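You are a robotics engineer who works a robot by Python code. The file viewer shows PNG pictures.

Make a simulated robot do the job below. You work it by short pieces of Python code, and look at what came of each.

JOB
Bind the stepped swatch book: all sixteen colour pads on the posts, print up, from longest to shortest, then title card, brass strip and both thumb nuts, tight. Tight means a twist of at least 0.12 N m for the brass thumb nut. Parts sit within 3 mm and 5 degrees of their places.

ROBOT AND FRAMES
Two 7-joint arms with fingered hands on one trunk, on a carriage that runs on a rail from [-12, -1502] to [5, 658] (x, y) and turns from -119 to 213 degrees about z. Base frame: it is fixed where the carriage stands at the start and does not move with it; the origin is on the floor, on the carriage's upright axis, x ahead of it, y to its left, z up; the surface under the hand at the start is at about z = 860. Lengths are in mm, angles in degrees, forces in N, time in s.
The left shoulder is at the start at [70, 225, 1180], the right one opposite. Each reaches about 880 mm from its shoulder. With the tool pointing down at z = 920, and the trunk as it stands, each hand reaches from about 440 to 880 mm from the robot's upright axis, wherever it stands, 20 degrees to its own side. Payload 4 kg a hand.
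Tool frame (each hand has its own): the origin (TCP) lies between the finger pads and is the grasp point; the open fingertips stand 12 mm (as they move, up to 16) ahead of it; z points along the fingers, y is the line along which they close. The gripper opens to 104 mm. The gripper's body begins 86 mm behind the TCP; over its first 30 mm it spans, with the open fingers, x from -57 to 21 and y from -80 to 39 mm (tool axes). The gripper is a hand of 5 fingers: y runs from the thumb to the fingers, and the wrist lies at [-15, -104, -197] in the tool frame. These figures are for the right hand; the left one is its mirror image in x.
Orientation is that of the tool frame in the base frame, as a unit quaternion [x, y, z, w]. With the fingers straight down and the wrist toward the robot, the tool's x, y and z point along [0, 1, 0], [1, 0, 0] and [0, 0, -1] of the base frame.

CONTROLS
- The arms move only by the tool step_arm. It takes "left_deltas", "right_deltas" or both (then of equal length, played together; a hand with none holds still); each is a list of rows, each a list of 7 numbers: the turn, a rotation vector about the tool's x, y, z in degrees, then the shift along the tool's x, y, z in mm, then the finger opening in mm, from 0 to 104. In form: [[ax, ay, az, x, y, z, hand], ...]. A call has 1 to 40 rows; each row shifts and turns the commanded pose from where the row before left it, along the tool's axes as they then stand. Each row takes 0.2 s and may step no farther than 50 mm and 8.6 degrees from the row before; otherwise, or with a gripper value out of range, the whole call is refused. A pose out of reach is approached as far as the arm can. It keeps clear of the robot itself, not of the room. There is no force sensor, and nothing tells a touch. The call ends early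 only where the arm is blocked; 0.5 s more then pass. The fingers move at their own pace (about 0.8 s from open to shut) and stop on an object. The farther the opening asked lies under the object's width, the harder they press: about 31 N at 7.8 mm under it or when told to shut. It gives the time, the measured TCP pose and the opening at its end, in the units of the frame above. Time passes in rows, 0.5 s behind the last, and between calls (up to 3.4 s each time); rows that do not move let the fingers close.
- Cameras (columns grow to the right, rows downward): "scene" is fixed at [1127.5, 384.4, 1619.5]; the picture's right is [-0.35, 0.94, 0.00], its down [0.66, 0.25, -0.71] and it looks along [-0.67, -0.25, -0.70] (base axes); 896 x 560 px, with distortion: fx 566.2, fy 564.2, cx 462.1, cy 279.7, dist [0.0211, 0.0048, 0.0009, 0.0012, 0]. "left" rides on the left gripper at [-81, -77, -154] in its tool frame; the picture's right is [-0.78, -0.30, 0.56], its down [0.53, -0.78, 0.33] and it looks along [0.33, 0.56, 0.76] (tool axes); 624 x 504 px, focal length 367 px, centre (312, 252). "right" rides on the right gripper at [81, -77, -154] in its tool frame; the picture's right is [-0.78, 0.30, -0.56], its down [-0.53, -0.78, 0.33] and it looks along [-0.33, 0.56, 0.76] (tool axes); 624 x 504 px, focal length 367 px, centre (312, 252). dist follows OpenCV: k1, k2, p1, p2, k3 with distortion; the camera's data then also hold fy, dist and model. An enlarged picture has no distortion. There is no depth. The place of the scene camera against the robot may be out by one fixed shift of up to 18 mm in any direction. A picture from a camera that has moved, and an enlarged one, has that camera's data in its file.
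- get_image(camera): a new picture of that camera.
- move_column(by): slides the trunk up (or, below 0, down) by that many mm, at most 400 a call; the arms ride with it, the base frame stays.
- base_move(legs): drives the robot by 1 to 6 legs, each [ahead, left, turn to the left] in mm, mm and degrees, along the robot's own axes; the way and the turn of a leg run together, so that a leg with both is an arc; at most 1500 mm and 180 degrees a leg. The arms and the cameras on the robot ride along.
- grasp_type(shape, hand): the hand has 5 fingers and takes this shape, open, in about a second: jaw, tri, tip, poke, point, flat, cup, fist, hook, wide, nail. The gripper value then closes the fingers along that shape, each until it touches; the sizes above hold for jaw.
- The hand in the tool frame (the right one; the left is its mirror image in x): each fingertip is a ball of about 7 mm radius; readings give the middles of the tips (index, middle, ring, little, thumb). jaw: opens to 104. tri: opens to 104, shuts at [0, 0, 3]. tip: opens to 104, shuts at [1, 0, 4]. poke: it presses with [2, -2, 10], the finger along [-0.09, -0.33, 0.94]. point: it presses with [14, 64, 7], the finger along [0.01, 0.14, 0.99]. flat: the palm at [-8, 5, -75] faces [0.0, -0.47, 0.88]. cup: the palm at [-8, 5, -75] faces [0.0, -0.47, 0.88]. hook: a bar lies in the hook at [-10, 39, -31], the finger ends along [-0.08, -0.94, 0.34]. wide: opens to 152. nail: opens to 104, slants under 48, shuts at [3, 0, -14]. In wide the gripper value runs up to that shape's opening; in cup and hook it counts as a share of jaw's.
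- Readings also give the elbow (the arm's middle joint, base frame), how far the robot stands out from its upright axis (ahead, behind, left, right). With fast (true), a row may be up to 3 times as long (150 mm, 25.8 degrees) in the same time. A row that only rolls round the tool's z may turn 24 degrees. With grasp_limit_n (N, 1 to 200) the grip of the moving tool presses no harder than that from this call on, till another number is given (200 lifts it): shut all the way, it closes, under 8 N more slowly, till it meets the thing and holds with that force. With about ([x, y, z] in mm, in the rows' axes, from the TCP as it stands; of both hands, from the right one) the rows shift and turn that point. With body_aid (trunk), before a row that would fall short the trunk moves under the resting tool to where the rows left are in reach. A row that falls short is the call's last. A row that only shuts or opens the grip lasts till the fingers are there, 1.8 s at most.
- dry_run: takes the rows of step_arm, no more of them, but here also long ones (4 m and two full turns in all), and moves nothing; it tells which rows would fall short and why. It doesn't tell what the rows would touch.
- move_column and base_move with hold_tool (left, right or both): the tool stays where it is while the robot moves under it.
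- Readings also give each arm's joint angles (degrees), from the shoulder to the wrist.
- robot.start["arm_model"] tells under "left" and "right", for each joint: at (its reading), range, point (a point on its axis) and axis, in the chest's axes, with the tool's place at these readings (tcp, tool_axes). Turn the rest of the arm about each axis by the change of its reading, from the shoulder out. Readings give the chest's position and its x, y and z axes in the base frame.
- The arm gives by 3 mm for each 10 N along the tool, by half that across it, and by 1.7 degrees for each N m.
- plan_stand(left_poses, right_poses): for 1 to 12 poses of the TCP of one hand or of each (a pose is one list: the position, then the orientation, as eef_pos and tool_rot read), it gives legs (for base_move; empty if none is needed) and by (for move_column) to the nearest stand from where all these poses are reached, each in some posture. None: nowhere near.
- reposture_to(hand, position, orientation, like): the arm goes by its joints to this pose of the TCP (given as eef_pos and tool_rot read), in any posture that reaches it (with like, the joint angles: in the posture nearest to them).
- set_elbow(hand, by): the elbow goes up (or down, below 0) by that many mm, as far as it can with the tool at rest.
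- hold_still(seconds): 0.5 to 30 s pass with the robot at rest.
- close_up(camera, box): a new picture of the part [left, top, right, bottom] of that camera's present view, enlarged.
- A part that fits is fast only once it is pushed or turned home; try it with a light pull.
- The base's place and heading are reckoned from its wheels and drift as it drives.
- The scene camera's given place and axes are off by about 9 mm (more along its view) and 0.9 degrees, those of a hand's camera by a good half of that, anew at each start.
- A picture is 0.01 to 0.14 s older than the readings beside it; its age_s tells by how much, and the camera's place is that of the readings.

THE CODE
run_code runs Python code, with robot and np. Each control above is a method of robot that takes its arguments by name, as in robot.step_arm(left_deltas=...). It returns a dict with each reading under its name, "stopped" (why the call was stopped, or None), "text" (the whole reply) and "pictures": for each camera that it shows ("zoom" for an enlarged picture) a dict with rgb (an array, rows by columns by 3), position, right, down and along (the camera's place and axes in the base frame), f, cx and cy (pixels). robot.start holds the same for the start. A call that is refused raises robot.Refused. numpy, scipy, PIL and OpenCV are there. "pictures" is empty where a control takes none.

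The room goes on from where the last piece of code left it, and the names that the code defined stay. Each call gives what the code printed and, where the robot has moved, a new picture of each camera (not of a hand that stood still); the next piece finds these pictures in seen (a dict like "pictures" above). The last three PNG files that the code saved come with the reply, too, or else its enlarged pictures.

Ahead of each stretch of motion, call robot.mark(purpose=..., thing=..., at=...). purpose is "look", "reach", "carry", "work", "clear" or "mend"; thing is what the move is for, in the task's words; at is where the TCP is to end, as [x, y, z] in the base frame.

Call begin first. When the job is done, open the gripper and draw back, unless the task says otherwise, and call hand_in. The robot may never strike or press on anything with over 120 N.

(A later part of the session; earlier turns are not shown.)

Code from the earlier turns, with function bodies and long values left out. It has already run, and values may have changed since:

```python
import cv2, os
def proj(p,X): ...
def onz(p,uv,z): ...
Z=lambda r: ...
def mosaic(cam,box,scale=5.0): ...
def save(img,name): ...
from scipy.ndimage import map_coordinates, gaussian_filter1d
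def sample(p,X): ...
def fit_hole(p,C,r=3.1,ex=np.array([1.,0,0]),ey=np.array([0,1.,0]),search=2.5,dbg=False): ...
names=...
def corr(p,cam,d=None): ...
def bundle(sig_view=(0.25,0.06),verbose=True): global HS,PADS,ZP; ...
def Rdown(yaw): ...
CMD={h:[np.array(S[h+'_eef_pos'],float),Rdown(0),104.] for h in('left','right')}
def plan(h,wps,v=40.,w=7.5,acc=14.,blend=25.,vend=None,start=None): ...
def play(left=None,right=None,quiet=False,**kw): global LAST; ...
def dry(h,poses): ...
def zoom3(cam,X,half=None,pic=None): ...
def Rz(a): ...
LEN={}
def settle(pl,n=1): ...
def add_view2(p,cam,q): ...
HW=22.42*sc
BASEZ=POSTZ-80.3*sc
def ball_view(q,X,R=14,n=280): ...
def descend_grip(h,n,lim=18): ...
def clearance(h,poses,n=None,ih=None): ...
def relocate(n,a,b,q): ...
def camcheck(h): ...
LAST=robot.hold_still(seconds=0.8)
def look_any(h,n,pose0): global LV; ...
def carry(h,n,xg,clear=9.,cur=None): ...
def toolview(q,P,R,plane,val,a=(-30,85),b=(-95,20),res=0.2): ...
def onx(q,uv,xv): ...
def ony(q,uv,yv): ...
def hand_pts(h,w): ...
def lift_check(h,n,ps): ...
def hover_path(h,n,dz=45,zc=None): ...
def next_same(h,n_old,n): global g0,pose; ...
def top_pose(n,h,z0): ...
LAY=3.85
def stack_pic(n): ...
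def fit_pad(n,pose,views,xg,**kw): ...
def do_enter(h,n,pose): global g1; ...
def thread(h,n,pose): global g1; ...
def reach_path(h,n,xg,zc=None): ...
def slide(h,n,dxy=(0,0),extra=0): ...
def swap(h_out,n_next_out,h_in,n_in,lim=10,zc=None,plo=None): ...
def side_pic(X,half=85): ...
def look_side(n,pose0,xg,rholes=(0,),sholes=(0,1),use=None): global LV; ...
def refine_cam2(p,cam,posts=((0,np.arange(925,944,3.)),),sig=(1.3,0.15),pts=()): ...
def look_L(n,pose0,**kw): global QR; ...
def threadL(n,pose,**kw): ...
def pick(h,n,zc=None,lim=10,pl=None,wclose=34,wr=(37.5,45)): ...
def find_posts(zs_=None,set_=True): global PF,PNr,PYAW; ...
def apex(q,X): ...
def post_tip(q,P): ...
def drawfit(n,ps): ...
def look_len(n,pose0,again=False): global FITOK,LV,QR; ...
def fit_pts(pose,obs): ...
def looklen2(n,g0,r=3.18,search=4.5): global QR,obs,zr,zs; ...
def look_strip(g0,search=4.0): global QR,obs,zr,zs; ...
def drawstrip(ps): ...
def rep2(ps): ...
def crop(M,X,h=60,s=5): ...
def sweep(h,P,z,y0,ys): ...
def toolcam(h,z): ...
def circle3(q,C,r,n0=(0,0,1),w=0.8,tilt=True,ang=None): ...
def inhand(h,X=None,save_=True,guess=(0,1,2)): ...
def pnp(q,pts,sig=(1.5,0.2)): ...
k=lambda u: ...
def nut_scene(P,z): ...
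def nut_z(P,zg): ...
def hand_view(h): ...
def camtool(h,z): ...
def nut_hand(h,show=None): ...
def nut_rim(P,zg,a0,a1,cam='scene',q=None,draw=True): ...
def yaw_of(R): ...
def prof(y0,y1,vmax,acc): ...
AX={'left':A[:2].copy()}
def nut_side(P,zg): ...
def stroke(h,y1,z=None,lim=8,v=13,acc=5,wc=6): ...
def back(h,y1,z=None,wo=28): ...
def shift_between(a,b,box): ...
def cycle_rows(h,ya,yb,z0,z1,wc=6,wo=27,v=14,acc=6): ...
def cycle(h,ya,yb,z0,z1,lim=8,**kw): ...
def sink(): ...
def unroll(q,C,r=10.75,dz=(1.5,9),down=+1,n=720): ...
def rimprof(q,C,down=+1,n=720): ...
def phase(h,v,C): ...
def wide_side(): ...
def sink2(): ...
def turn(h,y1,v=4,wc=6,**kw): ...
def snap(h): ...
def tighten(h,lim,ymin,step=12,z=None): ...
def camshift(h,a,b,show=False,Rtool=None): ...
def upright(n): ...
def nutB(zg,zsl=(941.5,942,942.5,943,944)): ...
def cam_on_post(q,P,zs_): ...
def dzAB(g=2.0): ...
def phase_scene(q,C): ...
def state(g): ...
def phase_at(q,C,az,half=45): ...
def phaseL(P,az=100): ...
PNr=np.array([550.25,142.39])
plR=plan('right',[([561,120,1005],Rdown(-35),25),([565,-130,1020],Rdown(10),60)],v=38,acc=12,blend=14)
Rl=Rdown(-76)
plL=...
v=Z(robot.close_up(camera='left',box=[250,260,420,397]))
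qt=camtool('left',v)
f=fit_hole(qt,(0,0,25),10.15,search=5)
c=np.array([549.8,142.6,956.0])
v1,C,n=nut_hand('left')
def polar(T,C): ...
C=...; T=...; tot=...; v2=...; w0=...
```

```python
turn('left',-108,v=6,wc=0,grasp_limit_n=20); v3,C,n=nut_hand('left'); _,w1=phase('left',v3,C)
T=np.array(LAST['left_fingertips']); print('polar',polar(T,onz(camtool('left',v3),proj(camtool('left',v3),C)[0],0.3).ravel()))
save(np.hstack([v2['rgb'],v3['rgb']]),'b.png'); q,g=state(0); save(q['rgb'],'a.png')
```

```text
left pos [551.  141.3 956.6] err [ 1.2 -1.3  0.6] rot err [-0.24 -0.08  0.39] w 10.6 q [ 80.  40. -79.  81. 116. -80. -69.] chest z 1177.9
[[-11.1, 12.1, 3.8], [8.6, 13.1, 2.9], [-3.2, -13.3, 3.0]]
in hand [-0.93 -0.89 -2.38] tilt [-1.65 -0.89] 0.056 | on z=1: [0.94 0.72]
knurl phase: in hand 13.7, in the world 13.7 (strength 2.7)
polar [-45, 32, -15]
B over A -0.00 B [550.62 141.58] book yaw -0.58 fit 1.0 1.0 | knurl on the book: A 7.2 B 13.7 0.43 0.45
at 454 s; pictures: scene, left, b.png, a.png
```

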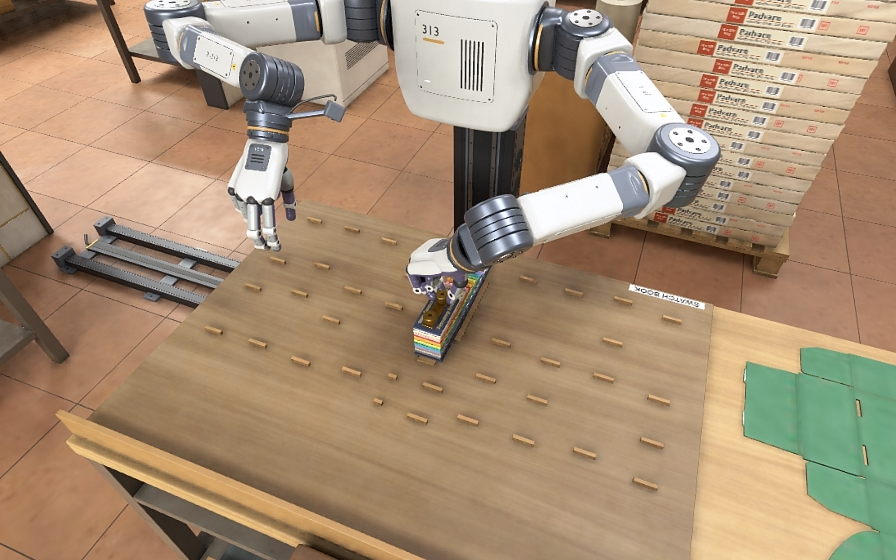

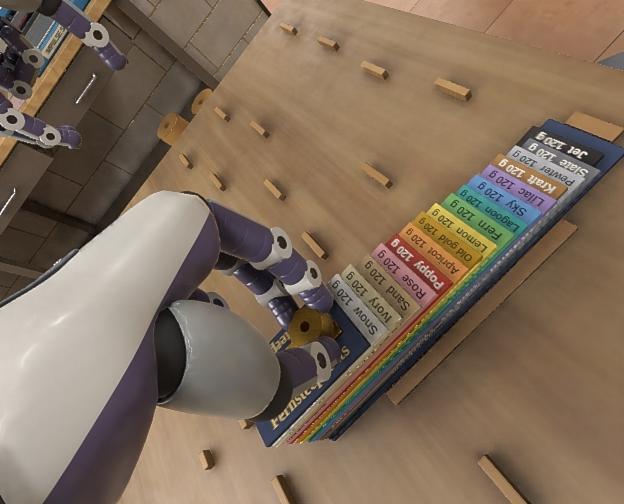

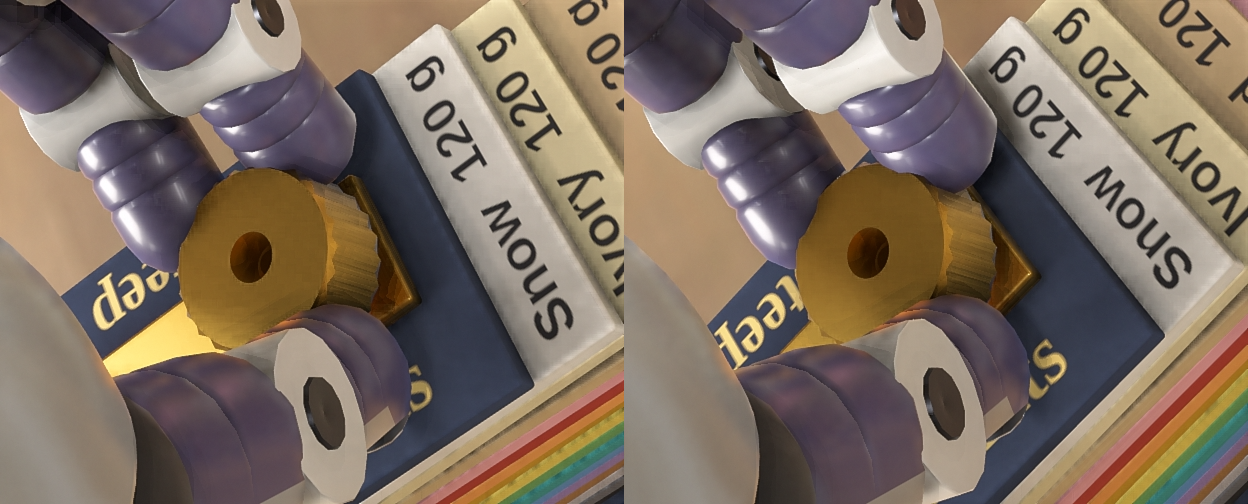

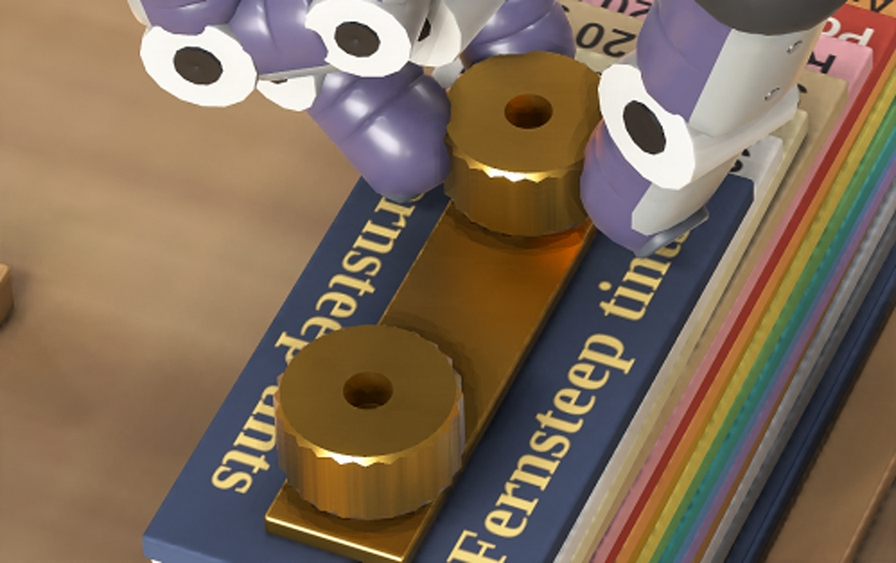

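```python
a=snap('left'); p0,R0,w=CMD['left']; end=np.array([575.,380.,1030.])
robot.mark(purpose='clear',thing='thumb nut',at=list(map(float,end)))
play(left=[(p0,R0,26)]); b=snap('left'); camshift('left',a,b); q,g=state(0)
pl=plan('left',[([p0[0],p0[1],995],R0,28,20),([560,240,1015],Rdown(-85),45),(end,Rdown(-55),60)],v=34,acc=9,blend=14)
r=dry('left',pl)
if 'every row' in r['text']: play(left=pl,grasp_limit_n=200)
q,g=state(0)
zs=corr(zoom3('scene',[490,142,905],85),'scene'); save(zs['rgb'],'a.png'); save(q['rgb'],'b.png')
```

```text
left pos [551.4 142.3 957.1] err [ 1.6 -0.3  1.1] rot err [-0.24 -0.08  0.39] w 27.3 q [ 80.  40. -79.  81. 116. -80. -70.] chest z 1177.9
tool axes: moved [ 0.02  0.84 -0.42] turned [0.02 0.1  0.27] | about the wrist line 0.28 deg -> 0.19 N m | 174 points, res 0.21
B over A 0.04 B [550.7  141.85] book yaw -0.63 fit 1.0 1.0 | knurl on the book: A 7.1 B 13.5 0.43 0.44
13 rows; every row is in reach
left fingertips at the last pose, as now bent (base frame): [[579.0, 357.0, 1026.0], [594.0, 369.0, 1026.0], [592.0, 399.0, 1088.0], [600.0, 408.0, 1095.0], [563.0, 397.0, 1027.0]]
left pos [ 574.8  379.5 1029. ] err [-0.2 -0.5 -1. ] rot err [0.07 0.14 0.28] w 58.7 q [ 84.  68. -74.  83. 110. -72. -42.] chest z 1182.3
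B over A 0.03 B [550.7  141.86] book yaw -0.63 fit 1.0 0.99 | knurl on the book: A 7.0 B 13.5 0.43 0.43
at 458 s; pictures: scene, left, a.png, b.png
```

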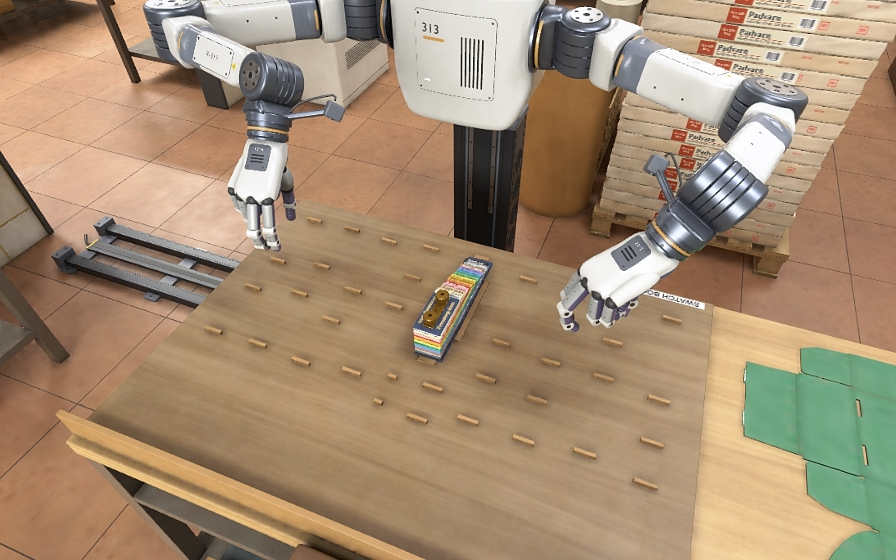

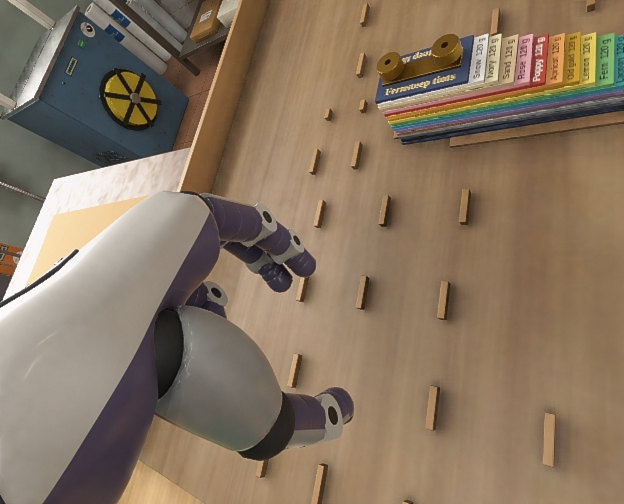

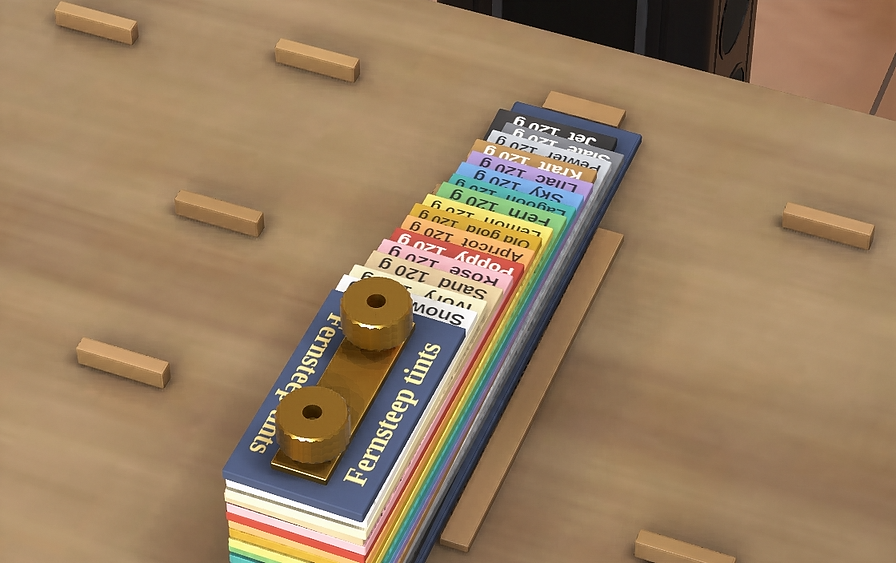

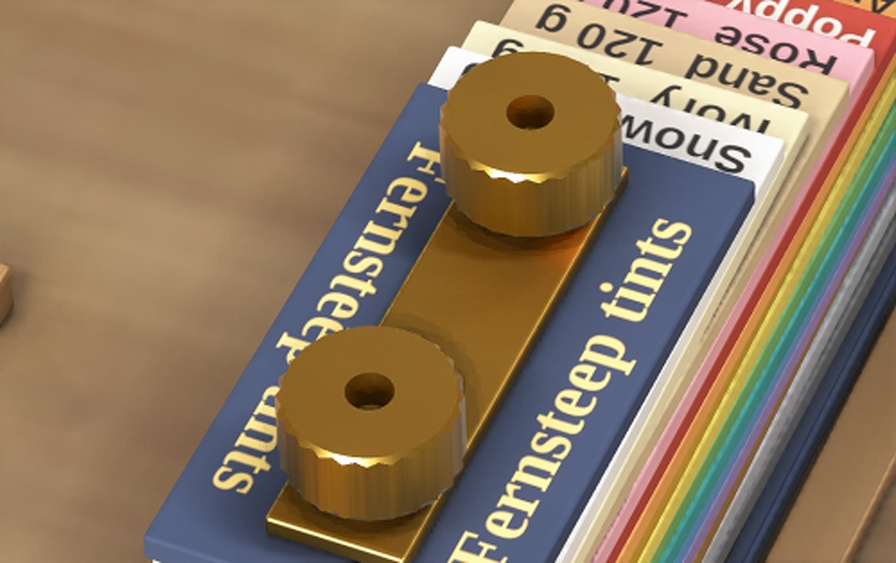

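```python
m=corr(mosaic('scene',[408,248,500,345],9),'scene')
B0=np.array([550.7,141.86]); u=Rz(-0.63)[:2,0]; nrm=Rz(-0.63)[:2,1]; A0=B0+HS*u
im=m['rgb'].copy(); out=[]
for kk,n_ in enumerate(names[:17]):
    zt=BASEZ+LAY*(kk+1)-0.15; xs=LEN[n_]+np.linspace(1.0,4.0,7); s=np.arange(-6,6,0.05)
    P=np.stack([np.broadcast_to(A0[0]+xs[:,None]*u[0],(7,len(s)))+(-HW+s)*nrm[0],A0[1]+xs[:,None]*u[1]+(-HW+s)*nrm[1],np.full((7,len(s)),zt)],-1)
    I=np.nanmean(sample(m,P),0); G=np.linalg.norm(gaussian_filter1d(I,3,axis=0,order=1),axis=-1)
    bg=np.linalg.norm(I-I[:10].mean(0),axis=1); j=np.argmax(bg>28); j=max(j-10,0)+G[max(j-10,0):j+10].argmax()
    out.append((n_,round(float(s[j]),1),round(float(LEN[n_]))))
    for sg in(1,-1):
        X=np.r_[A0+LEN[n_]*u+sg*HW*nrm,zt]; uv=proj(m,X)[0]; cv2.circle(im,(int(round(uv[0])),int(round(uv[1]))),2,(255,0,0),-1)
print(out); save(im,'a.png')
zl=Z(robot.close_up(camera='left',box=[360,0,624,213])); save(cv2.resize(zl['rgb'],None,fx=1.5,fy=1.5,interpolation=cv2.INTER_CUBIC),'b.png')
```

```text
[('Jet', -4.5, -224), ('Slate', -4.1, -214), ('Pewter', -2.5, -204), ('Kraft', -1.9, -194), ('Lilac', -0.3, -184), ('Sky', 0.5, -174), ('Lagoon', -0.7, -164), ('Fern', 1.2, -154), ('Lemon', 0.1, -144), ('Old gold', -0.6, -134), ('Apricot', 0.6, -124), ('Poppy', 1.0, -114), ('Rose', 0.7, -104), ('Sand', 1.1, -94), ('Ivory', -0.4, -84), ('Snow', -0.2, -74), ('title', 0.3, -64)]
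at 458 s; pictures: a.png, b.png
```

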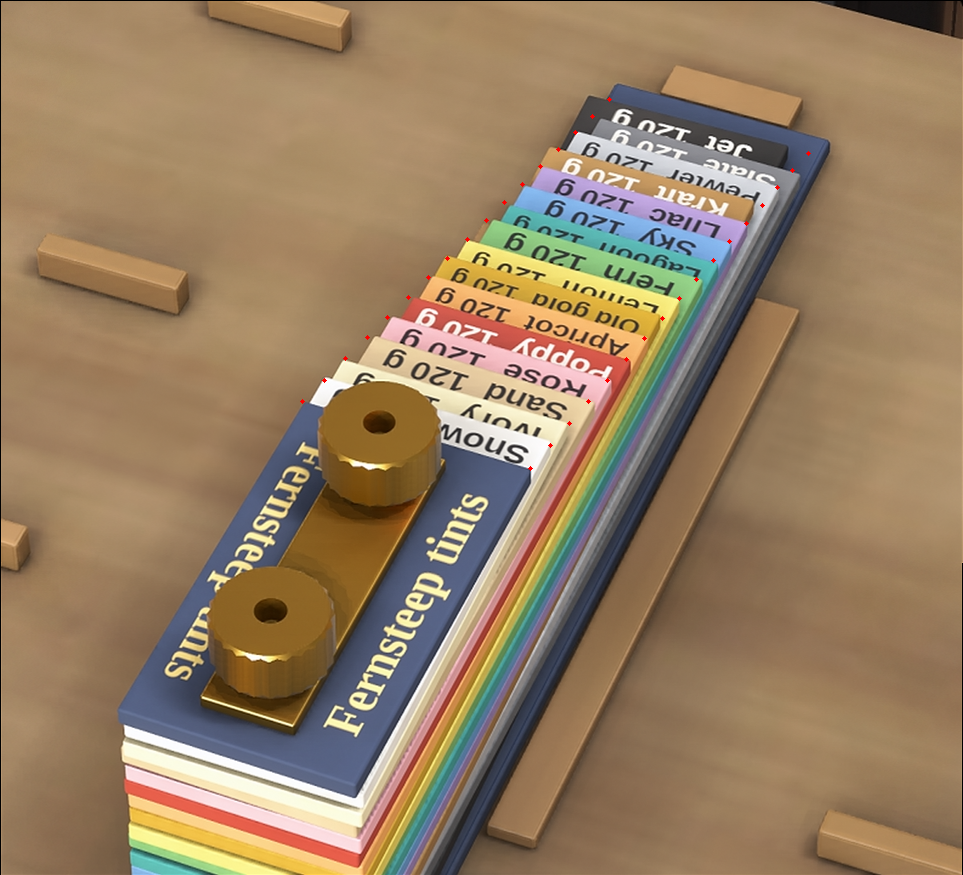

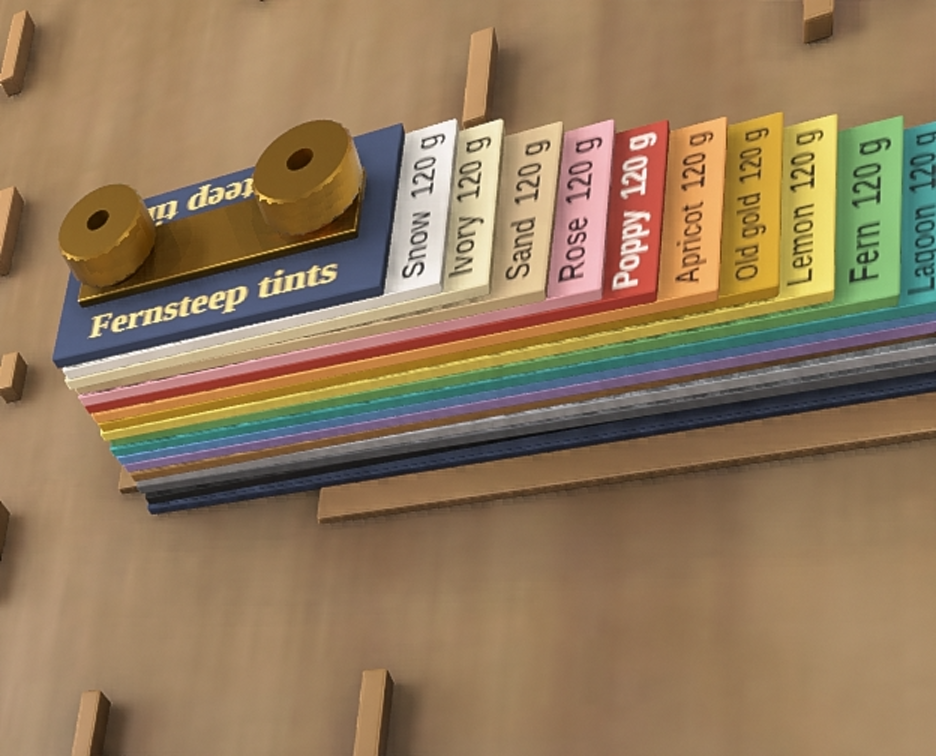

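Request:
hand_in()

```text
Handed in.
```

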